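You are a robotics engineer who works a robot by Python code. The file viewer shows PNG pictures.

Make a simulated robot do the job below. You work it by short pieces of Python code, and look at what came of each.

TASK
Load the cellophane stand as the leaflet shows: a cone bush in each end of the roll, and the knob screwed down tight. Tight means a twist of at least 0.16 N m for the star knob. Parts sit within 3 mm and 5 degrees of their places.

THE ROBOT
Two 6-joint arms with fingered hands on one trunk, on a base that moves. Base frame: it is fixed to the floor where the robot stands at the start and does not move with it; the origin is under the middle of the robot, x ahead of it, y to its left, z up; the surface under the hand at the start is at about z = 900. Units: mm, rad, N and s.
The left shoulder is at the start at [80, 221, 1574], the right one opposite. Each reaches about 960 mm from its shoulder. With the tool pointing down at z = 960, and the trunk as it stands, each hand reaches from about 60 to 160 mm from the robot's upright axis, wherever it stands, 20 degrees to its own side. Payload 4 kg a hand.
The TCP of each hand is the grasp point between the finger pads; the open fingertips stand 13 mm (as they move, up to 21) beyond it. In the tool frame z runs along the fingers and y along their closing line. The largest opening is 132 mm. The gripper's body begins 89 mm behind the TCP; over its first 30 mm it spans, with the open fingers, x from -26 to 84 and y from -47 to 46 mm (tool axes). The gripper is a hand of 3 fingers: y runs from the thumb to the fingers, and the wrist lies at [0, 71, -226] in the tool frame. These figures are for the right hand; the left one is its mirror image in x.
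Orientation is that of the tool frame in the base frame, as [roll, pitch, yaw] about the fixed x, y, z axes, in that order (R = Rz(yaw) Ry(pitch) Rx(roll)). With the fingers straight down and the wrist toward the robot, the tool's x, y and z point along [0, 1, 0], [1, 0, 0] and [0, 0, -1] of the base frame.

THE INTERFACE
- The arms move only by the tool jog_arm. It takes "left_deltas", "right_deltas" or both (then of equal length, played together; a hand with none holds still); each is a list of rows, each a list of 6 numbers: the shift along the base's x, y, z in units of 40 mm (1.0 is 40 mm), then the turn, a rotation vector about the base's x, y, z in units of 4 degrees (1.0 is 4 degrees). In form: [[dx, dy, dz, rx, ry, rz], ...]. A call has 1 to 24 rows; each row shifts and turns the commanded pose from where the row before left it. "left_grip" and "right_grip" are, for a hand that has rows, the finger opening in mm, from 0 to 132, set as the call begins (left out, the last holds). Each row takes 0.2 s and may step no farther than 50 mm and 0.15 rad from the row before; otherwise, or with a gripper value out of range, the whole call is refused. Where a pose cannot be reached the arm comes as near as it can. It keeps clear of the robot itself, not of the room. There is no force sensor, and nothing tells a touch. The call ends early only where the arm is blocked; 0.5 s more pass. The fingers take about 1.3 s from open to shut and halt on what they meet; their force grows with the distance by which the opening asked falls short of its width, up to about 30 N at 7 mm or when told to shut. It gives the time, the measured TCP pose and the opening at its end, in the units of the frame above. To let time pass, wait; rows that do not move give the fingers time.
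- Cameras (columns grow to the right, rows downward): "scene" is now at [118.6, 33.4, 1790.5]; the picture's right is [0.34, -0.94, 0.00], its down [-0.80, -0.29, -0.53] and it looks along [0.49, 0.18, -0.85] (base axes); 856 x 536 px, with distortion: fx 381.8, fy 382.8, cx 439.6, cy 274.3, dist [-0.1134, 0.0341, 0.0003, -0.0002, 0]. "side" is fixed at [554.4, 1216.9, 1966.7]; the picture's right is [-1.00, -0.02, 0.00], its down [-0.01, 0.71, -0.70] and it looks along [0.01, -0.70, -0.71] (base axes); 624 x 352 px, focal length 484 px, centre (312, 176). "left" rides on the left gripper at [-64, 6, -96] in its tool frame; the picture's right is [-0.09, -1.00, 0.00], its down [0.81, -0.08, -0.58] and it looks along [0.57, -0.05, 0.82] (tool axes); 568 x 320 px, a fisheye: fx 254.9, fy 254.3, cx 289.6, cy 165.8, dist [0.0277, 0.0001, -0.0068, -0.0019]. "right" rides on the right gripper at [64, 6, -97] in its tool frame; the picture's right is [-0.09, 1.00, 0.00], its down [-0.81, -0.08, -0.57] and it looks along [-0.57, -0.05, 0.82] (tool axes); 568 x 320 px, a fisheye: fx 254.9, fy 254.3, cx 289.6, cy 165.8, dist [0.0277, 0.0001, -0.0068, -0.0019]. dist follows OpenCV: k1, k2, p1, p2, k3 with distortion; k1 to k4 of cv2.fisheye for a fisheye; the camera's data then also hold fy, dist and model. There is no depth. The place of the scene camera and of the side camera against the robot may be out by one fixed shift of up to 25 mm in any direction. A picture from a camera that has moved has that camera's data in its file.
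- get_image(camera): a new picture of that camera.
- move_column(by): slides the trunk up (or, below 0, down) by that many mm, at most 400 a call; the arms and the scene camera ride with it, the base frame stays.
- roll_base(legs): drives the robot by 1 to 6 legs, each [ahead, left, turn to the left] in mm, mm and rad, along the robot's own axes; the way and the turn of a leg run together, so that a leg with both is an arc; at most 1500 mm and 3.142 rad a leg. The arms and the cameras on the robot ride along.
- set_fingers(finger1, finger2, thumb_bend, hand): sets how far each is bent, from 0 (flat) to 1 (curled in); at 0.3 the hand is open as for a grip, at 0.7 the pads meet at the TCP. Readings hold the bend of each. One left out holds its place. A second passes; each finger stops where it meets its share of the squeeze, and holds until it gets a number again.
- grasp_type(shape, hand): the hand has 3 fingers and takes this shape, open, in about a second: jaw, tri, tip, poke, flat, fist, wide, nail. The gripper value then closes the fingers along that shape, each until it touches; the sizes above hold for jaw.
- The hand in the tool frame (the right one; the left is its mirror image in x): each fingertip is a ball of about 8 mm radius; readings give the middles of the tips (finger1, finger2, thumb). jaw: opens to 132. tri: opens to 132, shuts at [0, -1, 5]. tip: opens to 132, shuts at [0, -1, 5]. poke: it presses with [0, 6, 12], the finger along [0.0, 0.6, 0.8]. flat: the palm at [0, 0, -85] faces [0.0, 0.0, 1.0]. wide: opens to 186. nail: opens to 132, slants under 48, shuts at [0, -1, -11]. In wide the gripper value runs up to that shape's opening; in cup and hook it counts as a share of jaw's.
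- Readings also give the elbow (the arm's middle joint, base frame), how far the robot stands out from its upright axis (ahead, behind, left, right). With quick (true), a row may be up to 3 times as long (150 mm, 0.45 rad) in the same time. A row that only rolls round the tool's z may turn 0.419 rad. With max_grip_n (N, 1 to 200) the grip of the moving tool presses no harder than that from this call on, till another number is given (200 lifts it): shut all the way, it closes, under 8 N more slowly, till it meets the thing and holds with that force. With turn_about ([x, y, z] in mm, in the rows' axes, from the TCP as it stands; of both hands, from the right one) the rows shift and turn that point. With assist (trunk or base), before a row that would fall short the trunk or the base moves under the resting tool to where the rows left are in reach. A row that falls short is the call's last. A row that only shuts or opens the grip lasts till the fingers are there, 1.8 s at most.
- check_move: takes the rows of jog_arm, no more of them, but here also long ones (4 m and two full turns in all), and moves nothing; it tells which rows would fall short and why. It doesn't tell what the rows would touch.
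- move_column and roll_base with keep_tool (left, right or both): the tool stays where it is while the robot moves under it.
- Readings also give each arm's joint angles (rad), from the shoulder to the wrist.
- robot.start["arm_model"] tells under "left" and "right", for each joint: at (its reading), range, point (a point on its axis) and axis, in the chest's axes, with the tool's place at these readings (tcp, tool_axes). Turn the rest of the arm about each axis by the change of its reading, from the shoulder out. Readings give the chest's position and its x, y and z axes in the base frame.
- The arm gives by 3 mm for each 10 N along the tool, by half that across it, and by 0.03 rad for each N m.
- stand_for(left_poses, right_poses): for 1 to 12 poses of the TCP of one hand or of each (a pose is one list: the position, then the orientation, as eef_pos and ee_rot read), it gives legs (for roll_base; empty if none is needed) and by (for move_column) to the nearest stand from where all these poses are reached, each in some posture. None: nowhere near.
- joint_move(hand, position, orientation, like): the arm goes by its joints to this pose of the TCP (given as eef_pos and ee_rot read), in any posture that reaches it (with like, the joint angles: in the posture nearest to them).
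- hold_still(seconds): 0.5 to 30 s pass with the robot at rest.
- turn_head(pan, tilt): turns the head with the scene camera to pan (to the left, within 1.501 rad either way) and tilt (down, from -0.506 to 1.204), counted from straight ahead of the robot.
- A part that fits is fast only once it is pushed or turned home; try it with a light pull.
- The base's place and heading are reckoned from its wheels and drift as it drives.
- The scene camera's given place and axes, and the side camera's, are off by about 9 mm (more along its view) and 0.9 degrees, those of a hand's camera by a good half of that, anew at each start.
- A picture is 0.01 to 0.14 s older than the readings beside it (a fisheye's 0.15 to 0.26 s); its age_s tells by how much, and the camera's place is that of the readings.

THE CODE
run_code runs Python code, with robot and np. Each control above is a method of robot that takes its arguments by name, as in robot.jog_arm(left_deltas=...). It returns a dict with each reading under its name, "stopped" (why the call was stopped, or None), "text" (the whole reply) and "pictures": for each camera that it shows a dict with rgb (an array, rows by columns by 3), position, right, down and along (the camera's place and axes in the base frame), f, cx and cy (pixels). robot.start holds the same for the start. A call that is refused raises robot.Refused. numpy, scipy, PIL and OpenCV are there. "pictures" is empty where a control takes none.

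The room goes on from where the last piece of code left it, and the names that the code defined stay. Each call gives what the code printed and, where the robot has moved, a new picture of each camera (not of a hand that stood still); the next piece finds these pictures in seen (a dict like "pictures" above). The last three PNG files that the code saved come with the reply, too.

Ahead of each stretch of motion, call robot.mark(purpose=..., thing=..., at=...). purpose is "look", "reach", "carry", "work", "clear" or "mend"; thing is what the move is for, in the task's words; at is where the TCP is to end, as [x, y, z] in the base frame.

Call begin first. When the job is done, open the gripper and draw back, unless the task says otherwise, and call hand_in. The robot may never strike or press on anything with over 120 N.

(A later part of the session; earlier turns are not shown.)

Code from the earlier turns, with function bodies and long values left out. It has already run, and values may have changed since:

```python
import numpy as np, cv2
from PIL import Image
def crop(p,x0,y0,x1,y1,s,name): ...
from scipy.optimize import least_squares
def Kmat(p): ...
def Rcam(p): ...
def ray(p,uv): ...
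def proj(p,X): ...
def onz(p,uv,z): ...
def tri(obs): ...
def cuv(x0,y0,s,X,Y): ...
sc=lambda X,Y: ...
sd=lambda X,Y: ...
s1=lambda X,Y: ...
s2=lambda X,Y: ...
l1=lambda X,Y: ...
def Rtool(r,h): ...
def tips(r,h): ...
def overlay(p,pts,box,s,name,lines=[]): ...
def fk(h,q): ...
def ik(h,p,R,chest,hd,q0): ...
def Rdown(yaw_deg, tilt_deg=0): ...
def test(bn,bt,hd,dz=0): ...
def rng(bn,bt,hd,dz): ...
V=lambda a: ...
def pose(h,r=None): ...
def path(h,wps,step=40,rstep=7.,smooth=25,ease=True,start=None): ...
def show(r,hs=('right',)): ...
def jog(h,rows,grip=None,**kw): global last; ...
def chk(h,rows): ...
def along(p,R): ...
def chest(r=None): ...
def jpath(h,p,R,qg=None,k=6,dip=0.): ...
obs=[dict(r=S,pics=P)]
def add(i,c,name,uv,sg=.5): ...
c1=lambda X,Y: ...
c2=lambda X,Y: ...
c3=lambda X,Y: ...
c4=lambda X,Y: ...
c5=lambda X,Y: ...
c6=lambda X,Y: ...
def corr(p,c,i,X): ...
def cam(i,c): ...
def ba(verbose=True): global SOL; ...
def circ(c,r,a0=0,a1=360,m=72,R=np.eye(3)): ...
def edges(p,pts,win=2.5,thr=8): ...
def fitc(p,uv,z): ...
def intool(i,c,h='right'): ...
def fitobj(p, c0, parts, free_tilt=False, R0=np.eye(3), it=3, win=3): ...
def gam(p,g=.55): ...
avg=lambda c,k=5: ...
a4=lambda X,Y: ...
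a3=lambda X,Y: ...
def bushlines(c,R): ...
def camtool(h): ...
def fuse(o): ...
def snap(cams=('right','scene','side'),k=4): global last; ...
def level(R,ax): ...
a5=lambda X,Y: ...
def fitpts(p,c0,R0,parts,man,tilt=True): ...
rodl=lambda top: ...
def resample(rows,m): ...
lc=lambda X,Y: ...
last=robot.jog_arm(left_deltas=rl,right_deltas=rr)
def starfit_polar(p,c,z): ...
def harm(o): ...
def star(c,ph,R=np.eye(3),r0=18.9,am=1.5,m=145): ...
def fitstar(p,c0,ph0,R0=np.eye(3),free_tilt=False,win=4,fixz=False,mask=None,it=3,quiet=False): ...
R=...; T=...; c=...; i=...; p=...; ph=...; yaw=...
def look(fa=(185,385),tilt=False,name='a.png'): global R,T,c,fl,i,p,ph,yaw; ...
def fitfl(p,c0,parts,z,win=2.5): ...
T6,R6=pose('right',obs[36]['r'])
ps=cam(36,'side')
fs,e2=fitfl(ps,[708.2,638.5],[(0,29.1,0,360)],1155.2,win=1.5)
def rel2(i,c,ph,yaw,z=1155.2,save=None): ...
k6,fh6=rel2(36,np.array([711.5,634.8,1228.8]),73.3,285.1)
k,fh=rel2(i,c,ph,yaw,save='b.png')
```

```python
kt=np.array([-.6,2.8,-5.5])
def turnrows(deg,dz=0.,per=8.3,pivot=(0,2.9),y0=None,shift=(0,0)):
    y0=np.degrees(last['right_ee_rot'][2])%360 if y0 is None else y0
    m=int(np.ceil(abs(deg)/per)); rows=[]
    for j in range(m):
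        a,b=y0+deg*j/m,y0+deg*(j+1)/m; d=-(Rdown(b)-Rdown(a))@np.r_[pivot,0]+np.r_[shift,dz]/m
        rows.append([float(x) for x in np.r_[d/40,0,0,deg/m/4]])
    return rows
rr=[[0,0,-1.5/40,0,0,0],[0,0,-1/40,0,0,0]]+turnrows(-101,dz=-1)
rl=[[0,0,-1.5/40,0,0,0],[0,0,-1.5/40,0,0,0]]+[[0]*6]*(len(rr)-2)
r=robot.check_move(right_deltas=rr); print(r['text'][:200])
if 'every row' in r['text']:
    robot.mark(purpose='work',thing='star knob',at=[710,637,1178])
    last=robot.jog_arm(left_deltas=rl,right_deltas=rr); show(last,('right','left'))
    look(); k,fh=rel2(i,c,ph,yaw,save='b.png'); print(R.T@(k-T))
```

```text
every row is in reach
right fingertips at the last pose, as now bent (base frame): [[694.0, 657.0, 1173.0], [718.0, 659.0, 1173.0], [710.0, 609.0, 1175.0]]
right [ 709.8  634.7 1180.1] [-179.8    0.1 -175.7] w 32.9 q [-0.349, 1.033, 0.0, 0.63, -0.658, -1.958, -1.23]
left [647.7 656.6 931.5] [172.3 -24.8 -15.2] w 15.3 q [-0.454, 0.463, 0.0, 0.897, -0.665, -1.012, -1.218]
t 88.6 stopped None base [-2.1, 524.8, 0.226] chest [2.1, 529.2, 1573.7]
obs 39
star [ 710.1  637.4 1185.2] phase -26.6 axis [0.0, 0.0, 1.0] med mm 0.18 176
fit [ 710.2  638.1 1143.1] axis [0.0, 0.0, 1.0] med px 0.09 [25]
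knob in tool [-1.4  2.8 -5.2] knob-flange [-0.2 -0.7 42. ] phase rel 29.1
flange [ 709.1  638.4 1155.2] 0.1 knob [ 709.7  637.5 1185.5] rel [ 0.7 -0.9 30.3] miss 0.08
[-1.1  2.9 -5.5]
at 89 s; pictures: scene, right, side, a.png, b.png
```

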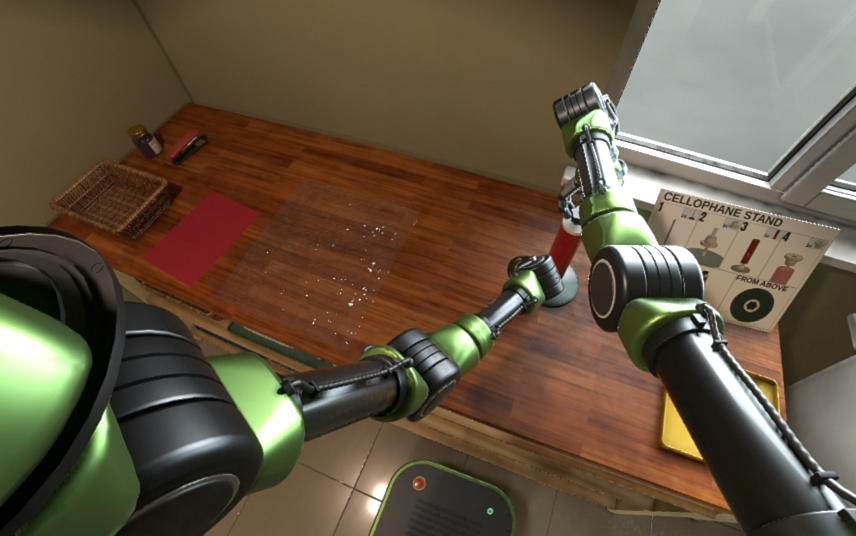

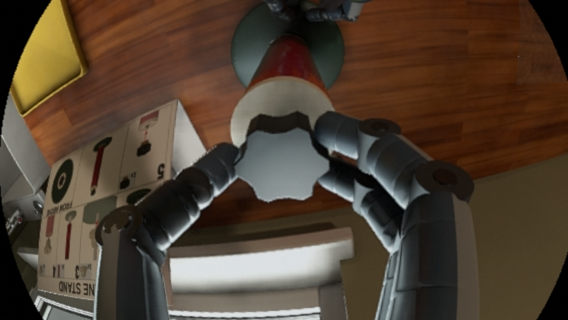

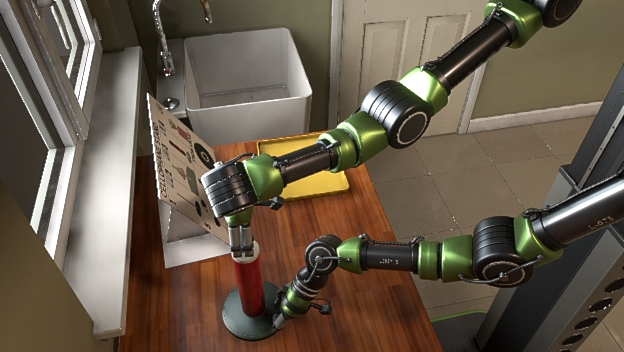

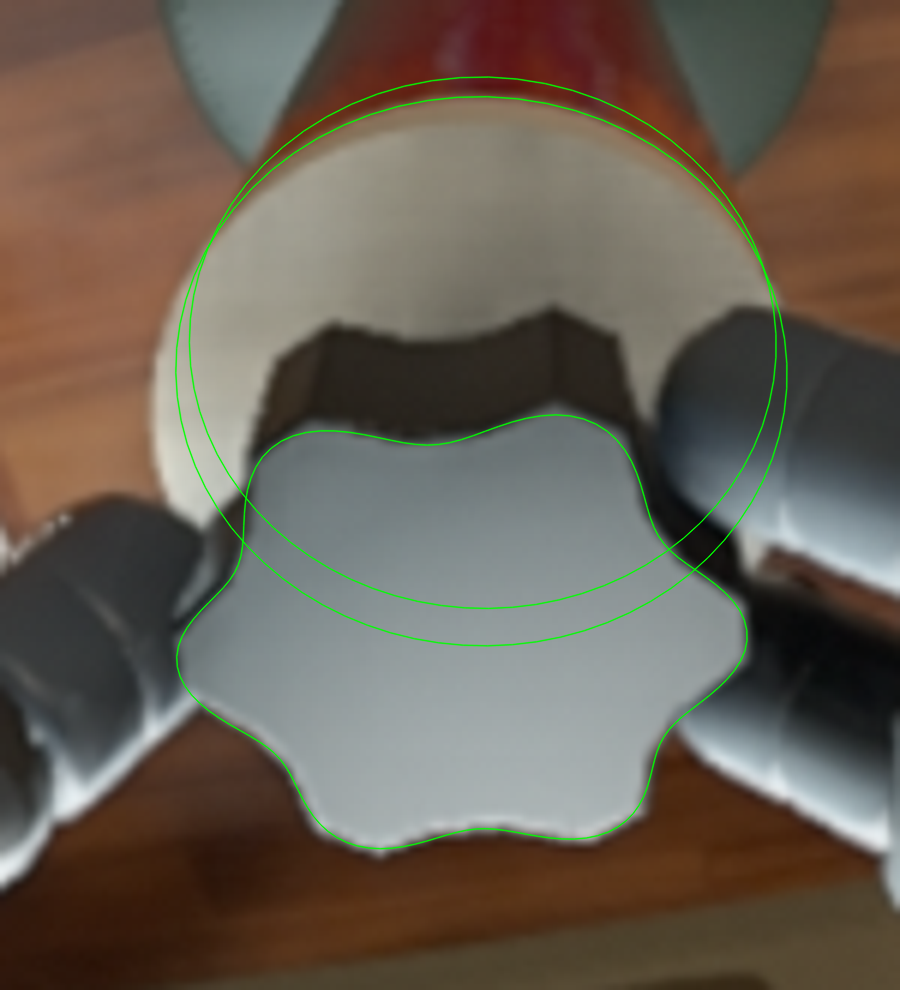

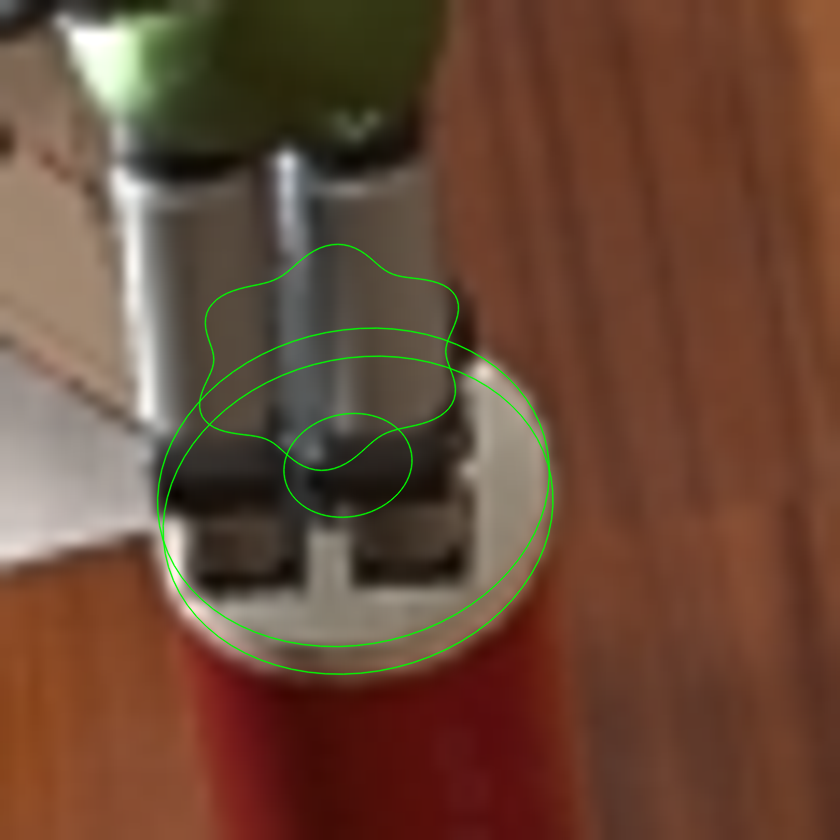

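```python
ph_k=ph
piv=R@np.array([0,2.9,0])
try:
    r=robot.check_move(right_deltas=[[0,0,0,0,0,4.5]]*5,turn_about=[float(x) for x in piv]); print(r['text'][:200])
except Exception as ex: print('refused',ex)
rr=[[0,0,2/40,0,0,0],[0]*6]+turnrows(90,dz=1,per=8.3)
jog('right',rr,grip=54)
def look2(phg,save=True):
    global c,ph,T,R,yaw,p,i,k,fh
    i=snap(('right','side'),k=4); p=cam(i,'right'); T,R=pose('right'); yaw=np.degrees(last['right_ee_rot'][2])%360
    c,ph,Rk=fitstar(p,np.array([708.4,637.6,k[2]-1.5]),phg,win=4)
    k,fh=rel2(i,c,ph,yaw,save='b.png' if save else None)
    print('knob in tool',R.T@(k-T),'phase rel',round((ph-yaw+30)%60-30,1))
    if save: overlay(gam(p,.8),[],(205,60,355,225),6,'a.png',[star(c,ph,Rk,r0=18.75,am=1.85),circ(fh,29.1),circ(fh-[0,0,7],29.1)])
look2(ph_k)
```

```text
every row is in reach
right fingertips at the last pose, as now bent (base frame): [[686.0, 622.0, 1173.0], [685.0, 646.0, 1173.0], [735.0, 638.0, 1174.0]]
right [ 710.2  636.3 1181.5] [-179.6   -0.2  -85.8] w 53.7 q [-0.305, 0.675, 0.0, 1.311, -0.302, -1.342, -2.714]
t 92.6 stopped None base [-2.1, 524.8, 0.226] chest [-0.2, 528.3, 1574.6]
obs 40
star [ 707.6  638.3 1184.2] phase -26.6 axis [0.0, 0.0, 1.0] med mm 0.15 148
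flange [ 707.8  637.  1155.2] 0.13 knob [ 707.7  636.4 1187. ] rel [-0.2 -0.6 31.8] miss 0.23
knob in tool [-0.7  1.9 -5.8] phase rel -0.8
at 93 s; pictures: scene, right, side, b.png, a.png
```

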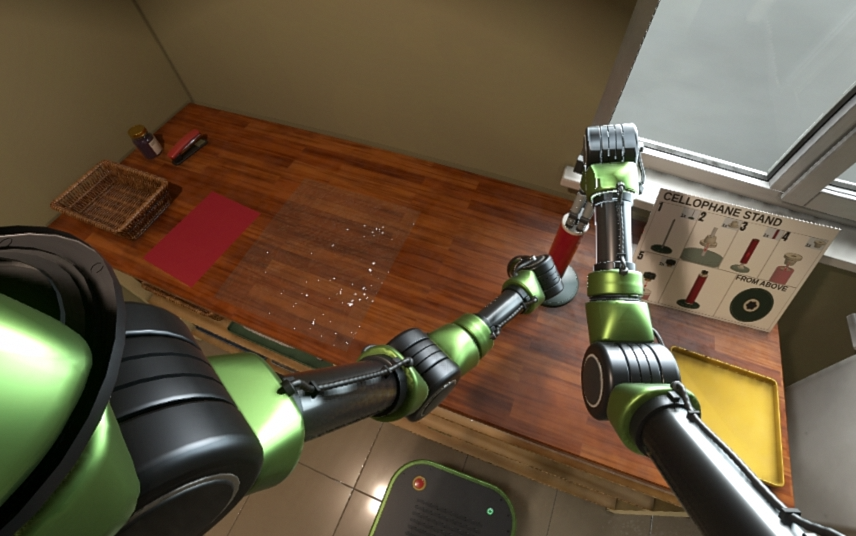

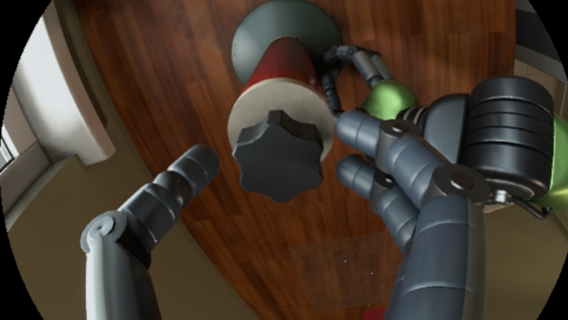

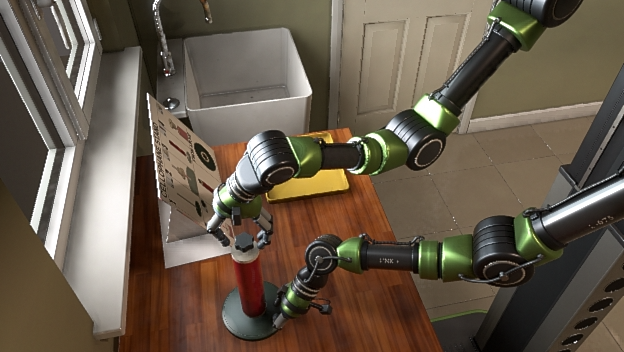

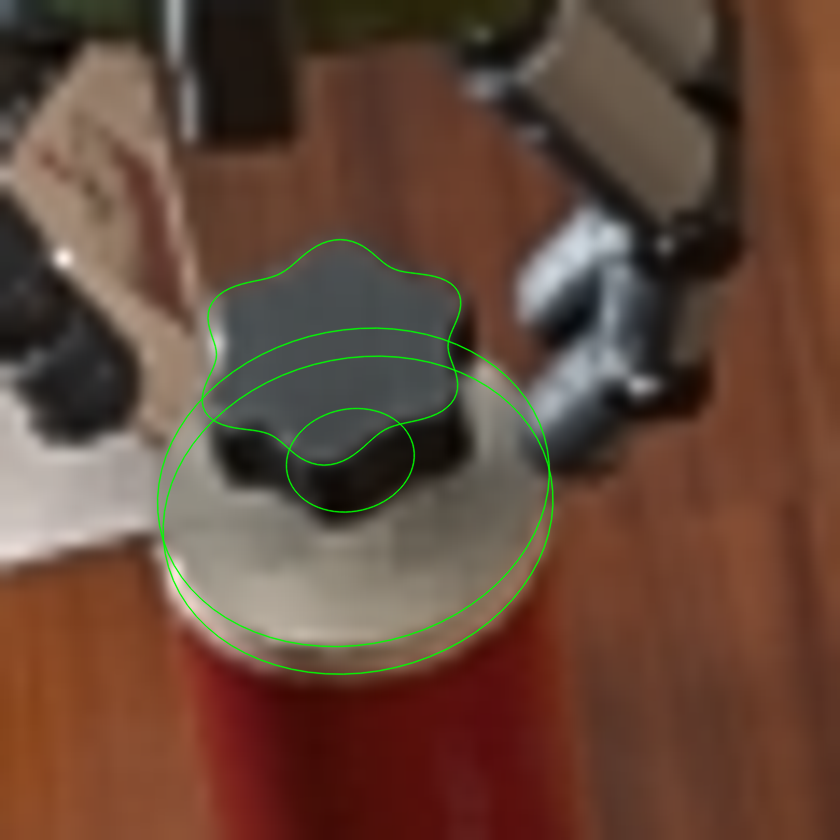

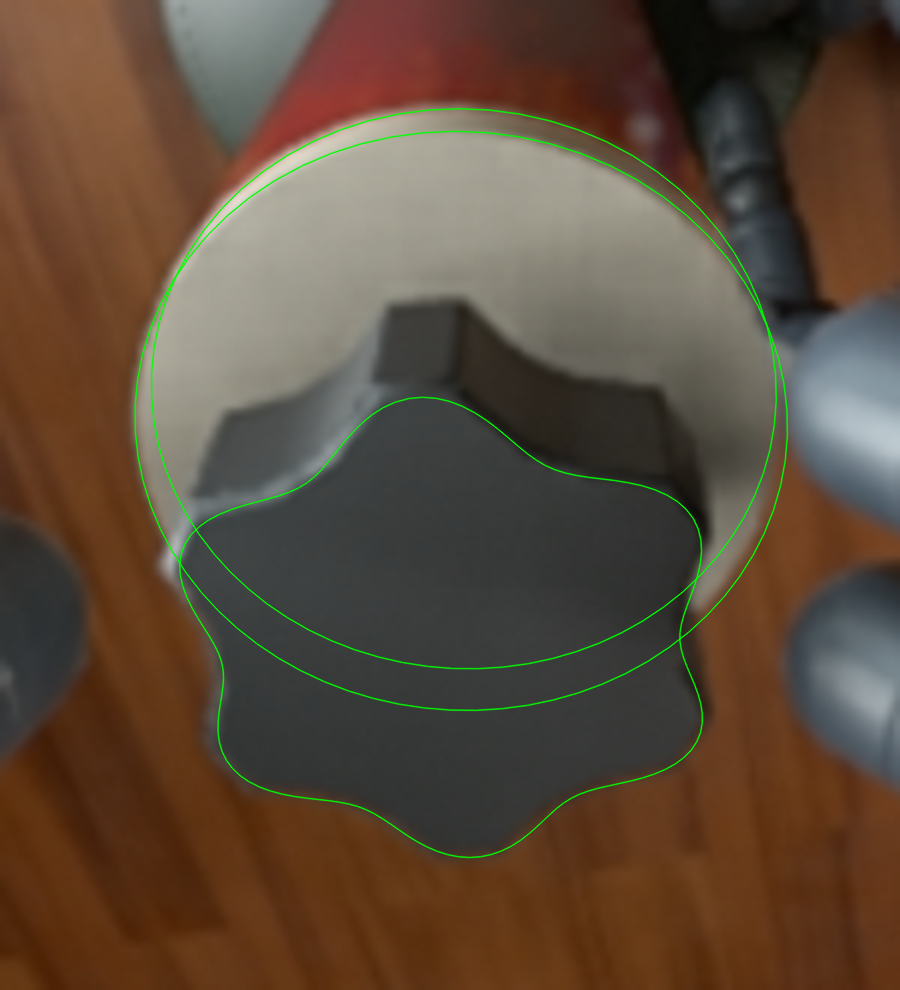

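```python
def spin(deg,piv_t,grip,pre,dz=0.,m=6,shift=(0,0),**kw):
    T,R=pose('right'); piv=R@np.r_[piv_t,0]
    w=np.ones(m); w[0]=w[-1]=.6; w/=w.sum()
    rows=pre+[[float(shift[0]*x/40),float(shift[1]*x/40),float(dz*x/40),0,0,float(deg*x/4)] for x in w]
    return jog('right',rows,grip=grip,**kw) if False else _spin(rows,piv,grip,deg,dz,piv_t,pre,shift,**kw)
def _spin(rows,piv,grip,deg,dz,piv_t,pre,shift,**kw):
    if dz==0 and not np.any(shift):
        try: return jog('right',rows,grip=grip,turn_about=[float(x) for x in piv],**kw)
        except robot.Refused as ex: print('refused:',str(ex)[:150])
    return jog('right',pre+turnrows(deg,dz=dz,pivot=piv_t,shift=shift),grip=grip,**kw)
def held(phg):
    global c,ph,T,R,yaw,p,i
    i=snap(('right','left'),k=3); p=cam(i,'right'); T,R=pose('right'); yaw=np.degrees(last['right_ee_rot'][2])%360
    c,ph,Rk=fitstar(p,T+R@[-1.5,1.5,-4.5],phg,win=4); print('yaw',round(yaw,1),'phase rel',round((ph-yaw+30)%60-30,1),'in tool',R.T@(c-T),last['right_bend'])
    overlay(gam(p,.8),[],(190,60,370,225),5,'c.png',[star(c,ph,Rk,r0=18.75,am=1.85)])
ph0=ph; d=R@np.array([-.3,1.2,0])
spin(-90,(0,.7),0,[[d[0]/40,d[1]/40,0,0,0,0],[0]*6,[0,0,-1.5/40,0,0,0]],max_grip_n=12)
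held(ph0-90)
```

```text
right [ 707.7  635.2 1178.3] [-179.6   -0.5 -175.8] w 33.6 q [-0.353, 1.054, 0.0, 0.581, -0.651, -1.944, -1.215]
t 94.9 stopped None base [-2.2, 524.8, 0.226] chest [1.7, 527.7, 1575.1]
obs 41
star [ 709.6  636.9 1185.3] phase -114.2 axis [0.0, 0.0, 1.0] med mm 0.13 179
yaw 184.2 phase rel 1.6 in tool [-1.7  1.2 -6.5] [0.6, 0.6, 0.6]
at 95 s; pictures: scene, right, side, c.png
```

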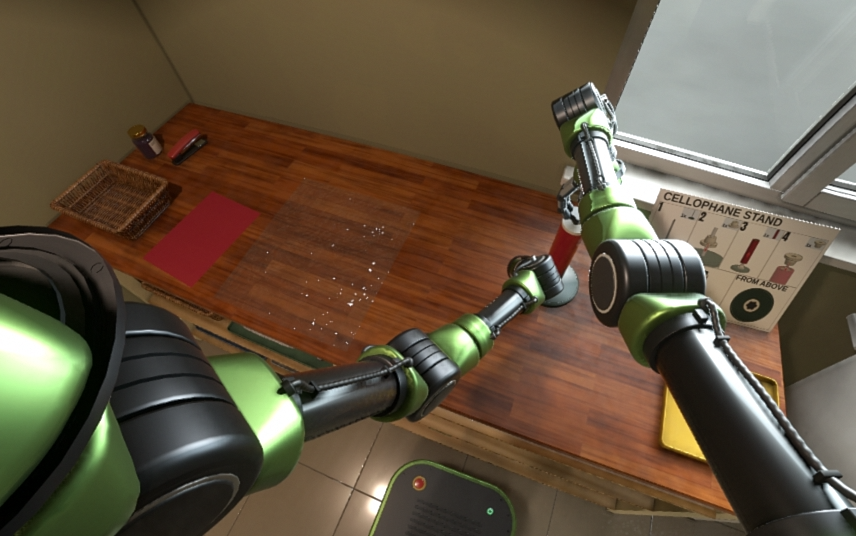

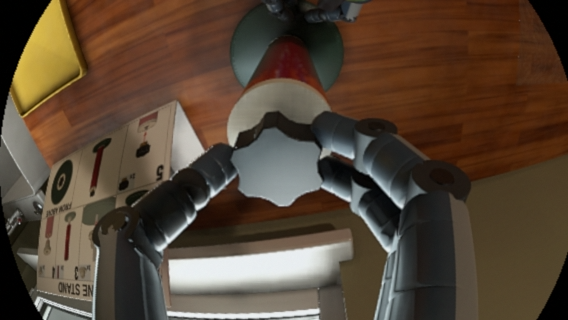

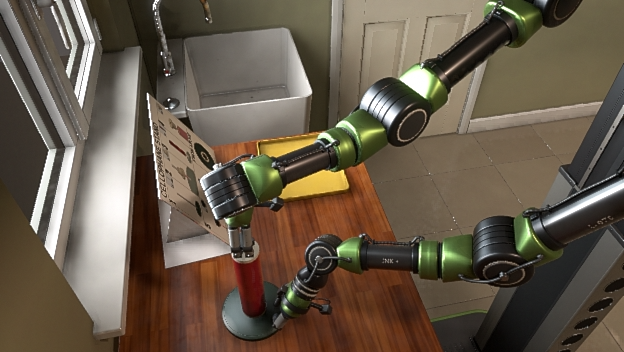

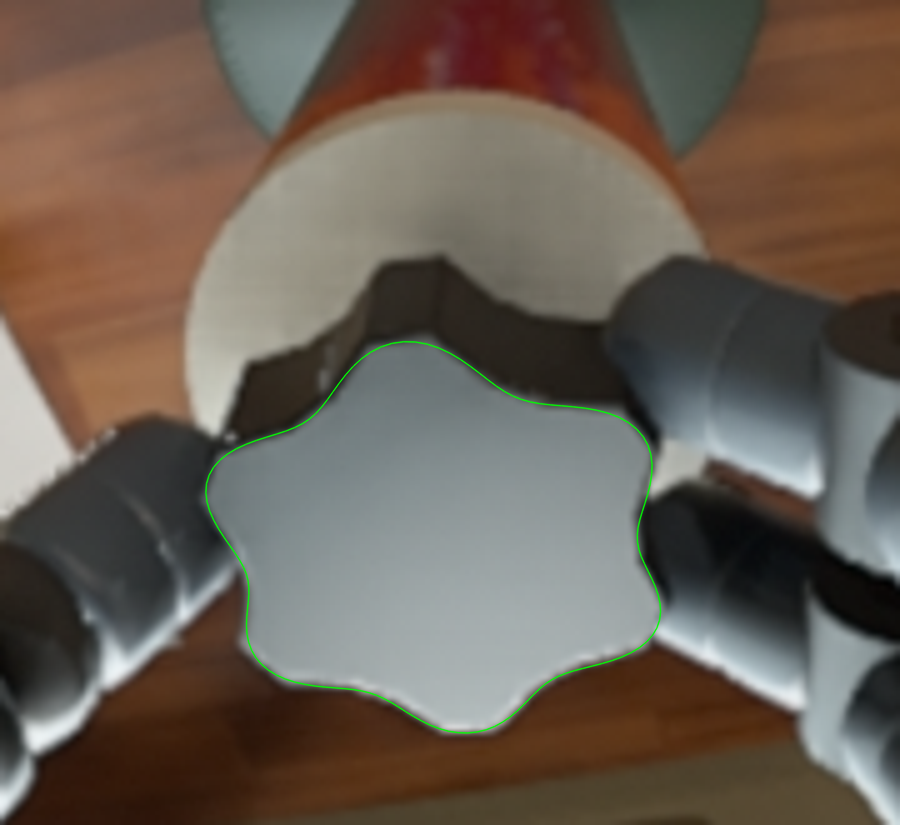

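```python
spin(92,(0,1.2),54,[[0,0,1/40,0,0,0],[0]*6])
look2(ph)
H=[(101,31.8),(189,k[2]-fh[2])]
```

```text
right [ 710.3  635.6 1180.6] [-179.7   -0.1  -83.7] w 52.9 q [-0.3, 0.672, 0.0, 1.314, -0.276, -1.335, -2.751]
t 98.0 stopped None base [-2.1, 524.8, 0.226] chest [1.1, 527.7, 1573.8]
obs 42
star [ 707.9  638.1 1183.5] phase -113.7 axis [0.0, 0.0, 1.0] med mm 0.19 172
flange [ 708.1  636.7 1155.2] 0.11 knob [ 708.1  636.  1186.4] rel [-0.  -0.6 31.2] miss 0.32
knob in tool [-0.7  1.2 -6.4] phase rel -29.9
at 98 s; pictures: scene, right, side, b.png, a.png
```

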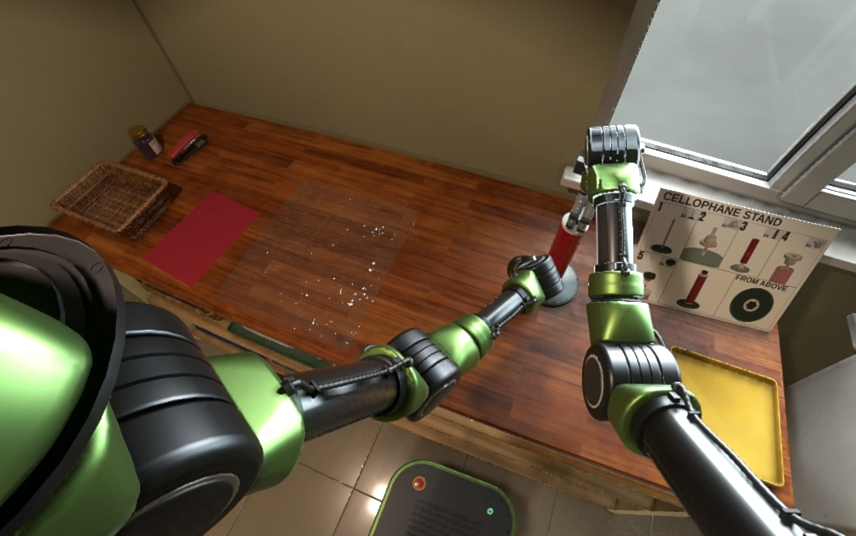

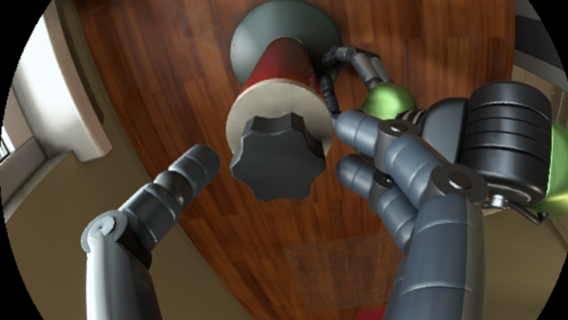

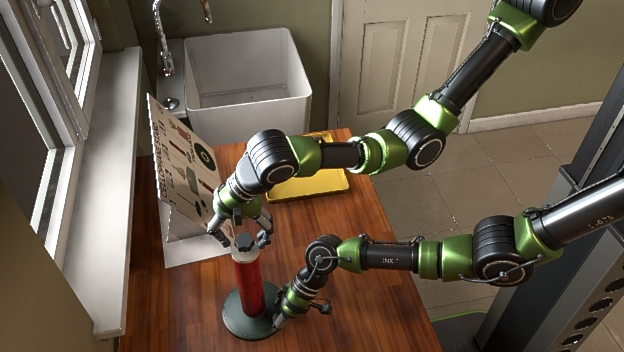

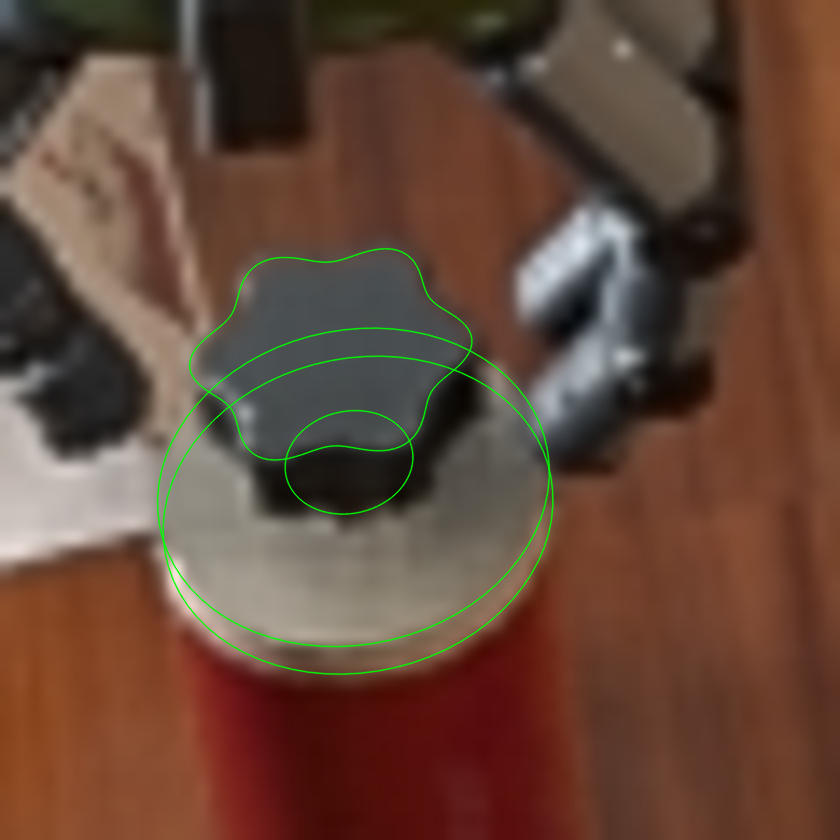

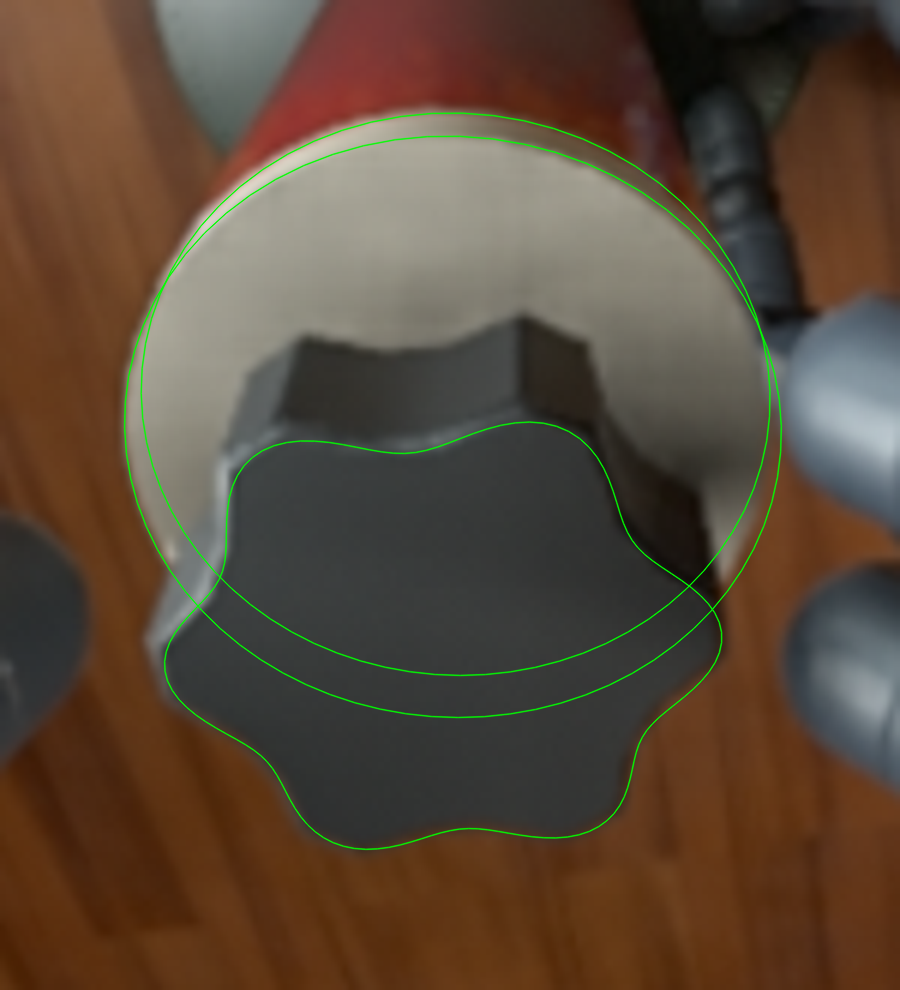

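```python
wrap=lambda a:(a+30)%60-30
def cycle(nmax):
    for it in range(nmax):
        ph0=ph; y0=yaw; rel0=wrap(ph-yaw); e=R.T@(k-T)
        py=1.7-.9*np.cos(np.radians(6*rel0)); dl=np.array([e[0]+.5,e[1]-py,0]); dl=np.clip(dl,-2,2)*(np.linalg.norm(dl)>.9); d=R@dl
        dz=float(np.clip(-6-e[2],-1.5,1.))
        spin(184-y0,(0,py),0,[[d[0]/40,d[1]/40,dz/40,0,0,0],[0]*6,[0,0,-.8/40,0,0,0]],max_grip_n=12)
        held(ph0+184-y0+1.5); lag=wrap(wrap(ph-yaw)-rel0); print('LAG',round(lag,1))
        if abs(lag)>6 or abs(yaw-184)>2 or last['stopped']: return False
        ang=90+wrap(2*(ph-yaw-90))/2
        spin(float(np.clip(ang,86,98)),(0,1.7),54,[[0,0,.2/40,0,0,0],[0]*6])
        look2(ph); H.append((H[-1][0]+round(ph0-ph),round(float(k[2]-fh[2]),1))); print(H)
    return True
print(cycle(3))
```

```text
right [ 708.7  634.9 1180.1] [-179.8   -0.2 -176.2] w 34.6 q [-0.349, 1.047, 0.0, 0.599, -0.651, -1.953, -1.215]
t 100.3 stopped None base [-2.1, 524.8, 0.226] chest [0.8, 528.4, 1573.2]
obs 43
star [ 709.4  637.2 1185.4] phase -205.3 axis [0.0, 0.0, 1.0] med mm 0.18 178
yaw 183.8 phase rel -29.1 in tool [-1.7  2.  -5.3] [0.6, 0.6, 0.6]
LAG 0.8
right [ 710.1  635.7 1180.1] [-179.7   -0.3  -85.1] w 54.4 q [-0.305, 0.677, 0.0, 1.306, -0.295, -1.34, -2.726]
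t 103.4 stopped None base [-2.1, 524.8, 0.226] chest [0.8, 528.2, 1573.3]
obs 44
star [ 708.5  637.6 1183.4] phase -205.1 axis [0.0, 0.0, 1.0] med mm 0.19 158
flange [ 708.8  636.3 1155.2] 0.13 knob [ 707.9  635.3 1186.6] rel [-0.9 -1.1 31.4] miss 0.44
knob in tool [ 0.1  2.2 -6.7] phase rel 0.0
[(101, 31.8), (189, np.float64(31.219784921215478)), (280, 31.4)]
right [ 707.3  636.9 1178.8] [-179.6   -0.1 -176.5] w 34.3 q [-0.353, 1.049, 0.0, 0.593, -0.651, -1.953, -1.204]
t 105.7 stopped None base [-2.2, 524.8, 0.226] chest [1.7, 528.2, 1573.9]
obs 45
star [ 709.6  637.9 1185. ] phase -278.6 axis [0.0, 0.0, 1.0] med mm 0.18 170
yaw 183.5 phase rel 17.9 in tool [-2.9  0.5 -6.2] [0.62, 0.6, 0.59]
LAG 17.9
False
at 106 s; pictures: scene, right, side, b.png, a.png, c.png
```

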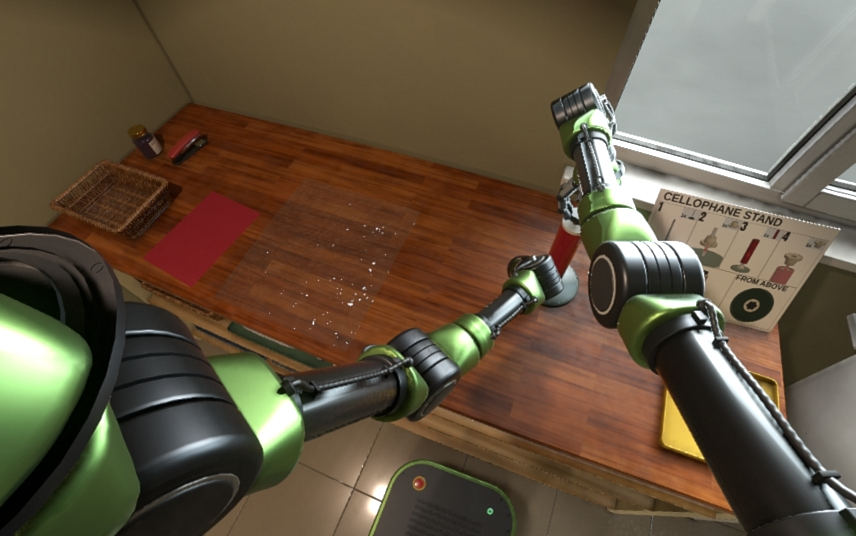

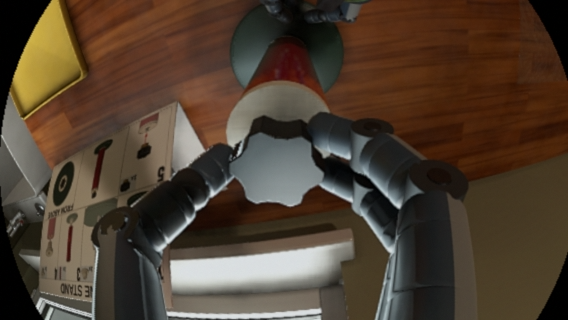

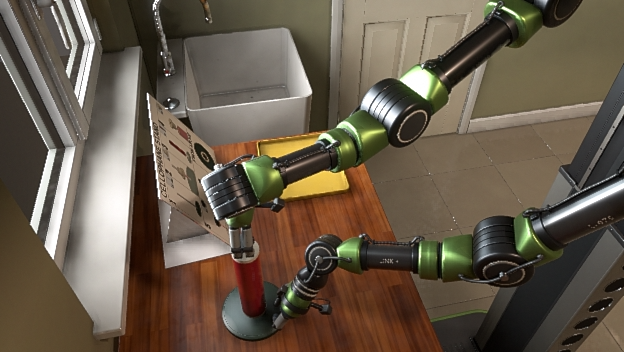

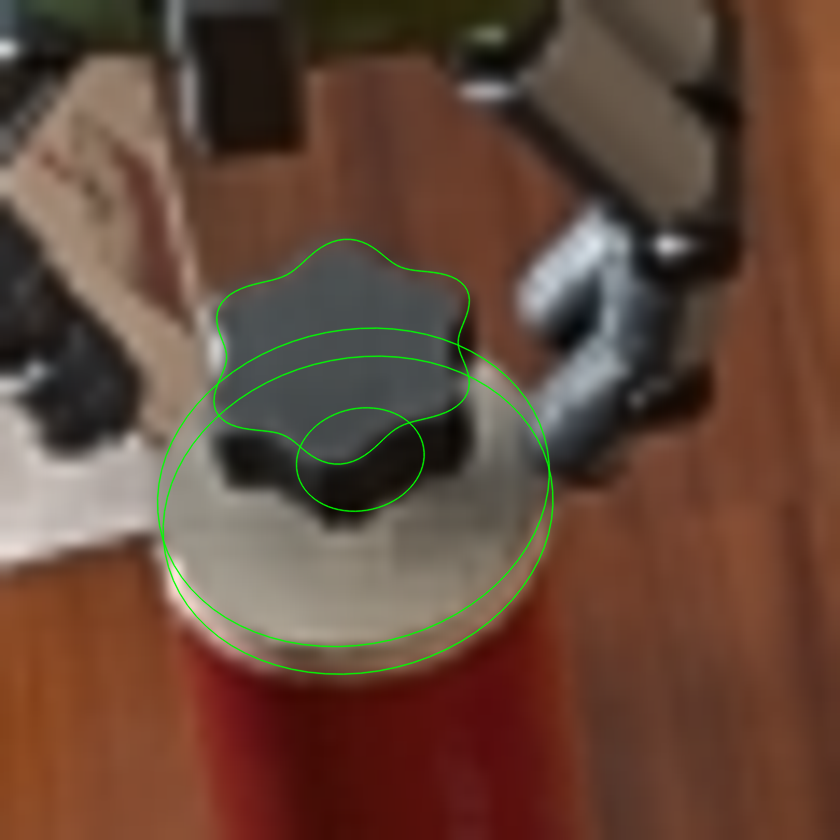

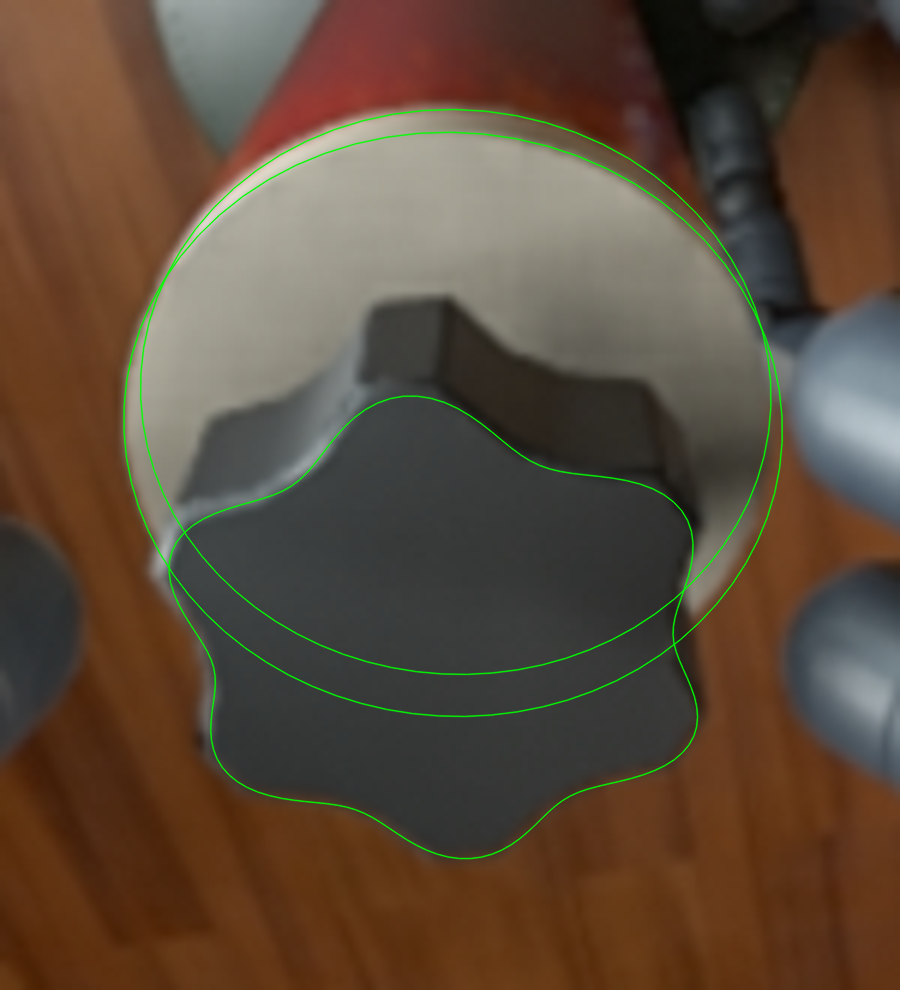

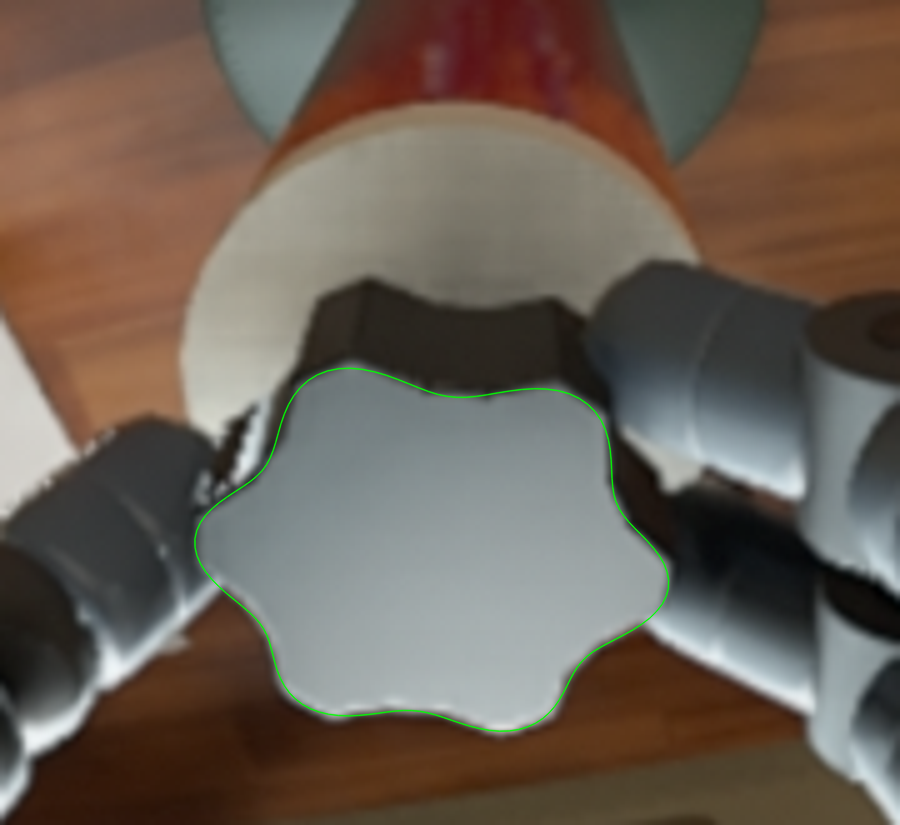

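```python
spin(103.5,(-.5,1.7),54,[[0,0,.2/40,0,0,0],[0]*6],m=7)
look2(ph)
def sideshift(ia,ib):
    pass
# knob height from the fixed side camera alone (knob axis known)
def sideh(i,ph):
    ps=cam(i,'side'); ax=np.array([fs[0]-.3,fs[1]-.5]); z=1186.
    for it in range(3):
        e=edges(ps,star(np.r_[ax,z],ph,r0=18.75,am=1.85,m=181),win=1.3,thr=4)
        def f(x):
            W=onz(ps,e,x[0])[:,:2]-ax-[x[1],0]; a=np.arctan2(W[:,1],W[:,0])-np.radians(ph); return np.hypot(W[:,0],W[:,1])-18.75-1.85*np.cos(6*a)-x[2]
        s=least_squares(f,[z,0,0],loss='soft_l1',f_scale=.4); z=s.x[0]
    return round(z-1155.2,2),np.round(s.x[1:],2).tolist()
for j,pp in ((38,74.2),(40,-26.6),(42,-113.7),(44,-205.1),(i,ph)): print(j,sideh(j,pp))
ims=[np.array(Image.fromarray(cam(j,'side')['rgb'].astype(np.uint8)).crop((228,226,264,268)).resize((360,420),Image.LANCZOS)) for j in (37,38,40,42,44,i)]
Image.fromarray(np.vstack([np.hstack(ims[:3]),np.hstack(ims[3:])])).save('c.png')
```

```text
right [ 711.   637.  1182.1] [-179.7   -0.5  -72.4] w 53.6 q [-0.279, 0.663, 0.0, 1.332, -0.14, -1.304, -2.955]
t 109.0 stopped None base [-2.1, 524.8, 0.226] chest [1.2, 528.4, 1573.8]
obs 46
star [ 707.8  637.8 1182.8] phase -278.2 axis [0.0, 0.0, 1.0] med mm 0.18 172
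flange [ 708.3  636.4 1155.2] 0.09 knob [ 708.3  635.6 1186.2] rel [-0.  -0.8 31. ] miss 0.14
knob in tool [-0.5  2.3 -5. ] phase rel -25.7
38 (np.float64(32.56), [-0.1, -0.07])
40 (np.float64(31.94), [0.29, -0.02])
42 (np.float64(31.9), [0.42, 0.18])
44 (np.float64(31.52), [0.13, -0.05])
46 (np.float64(31.29), [0.82, 0.21])
at 109 s; pictures: scene, right, side, b.png, a.png, c.png
```

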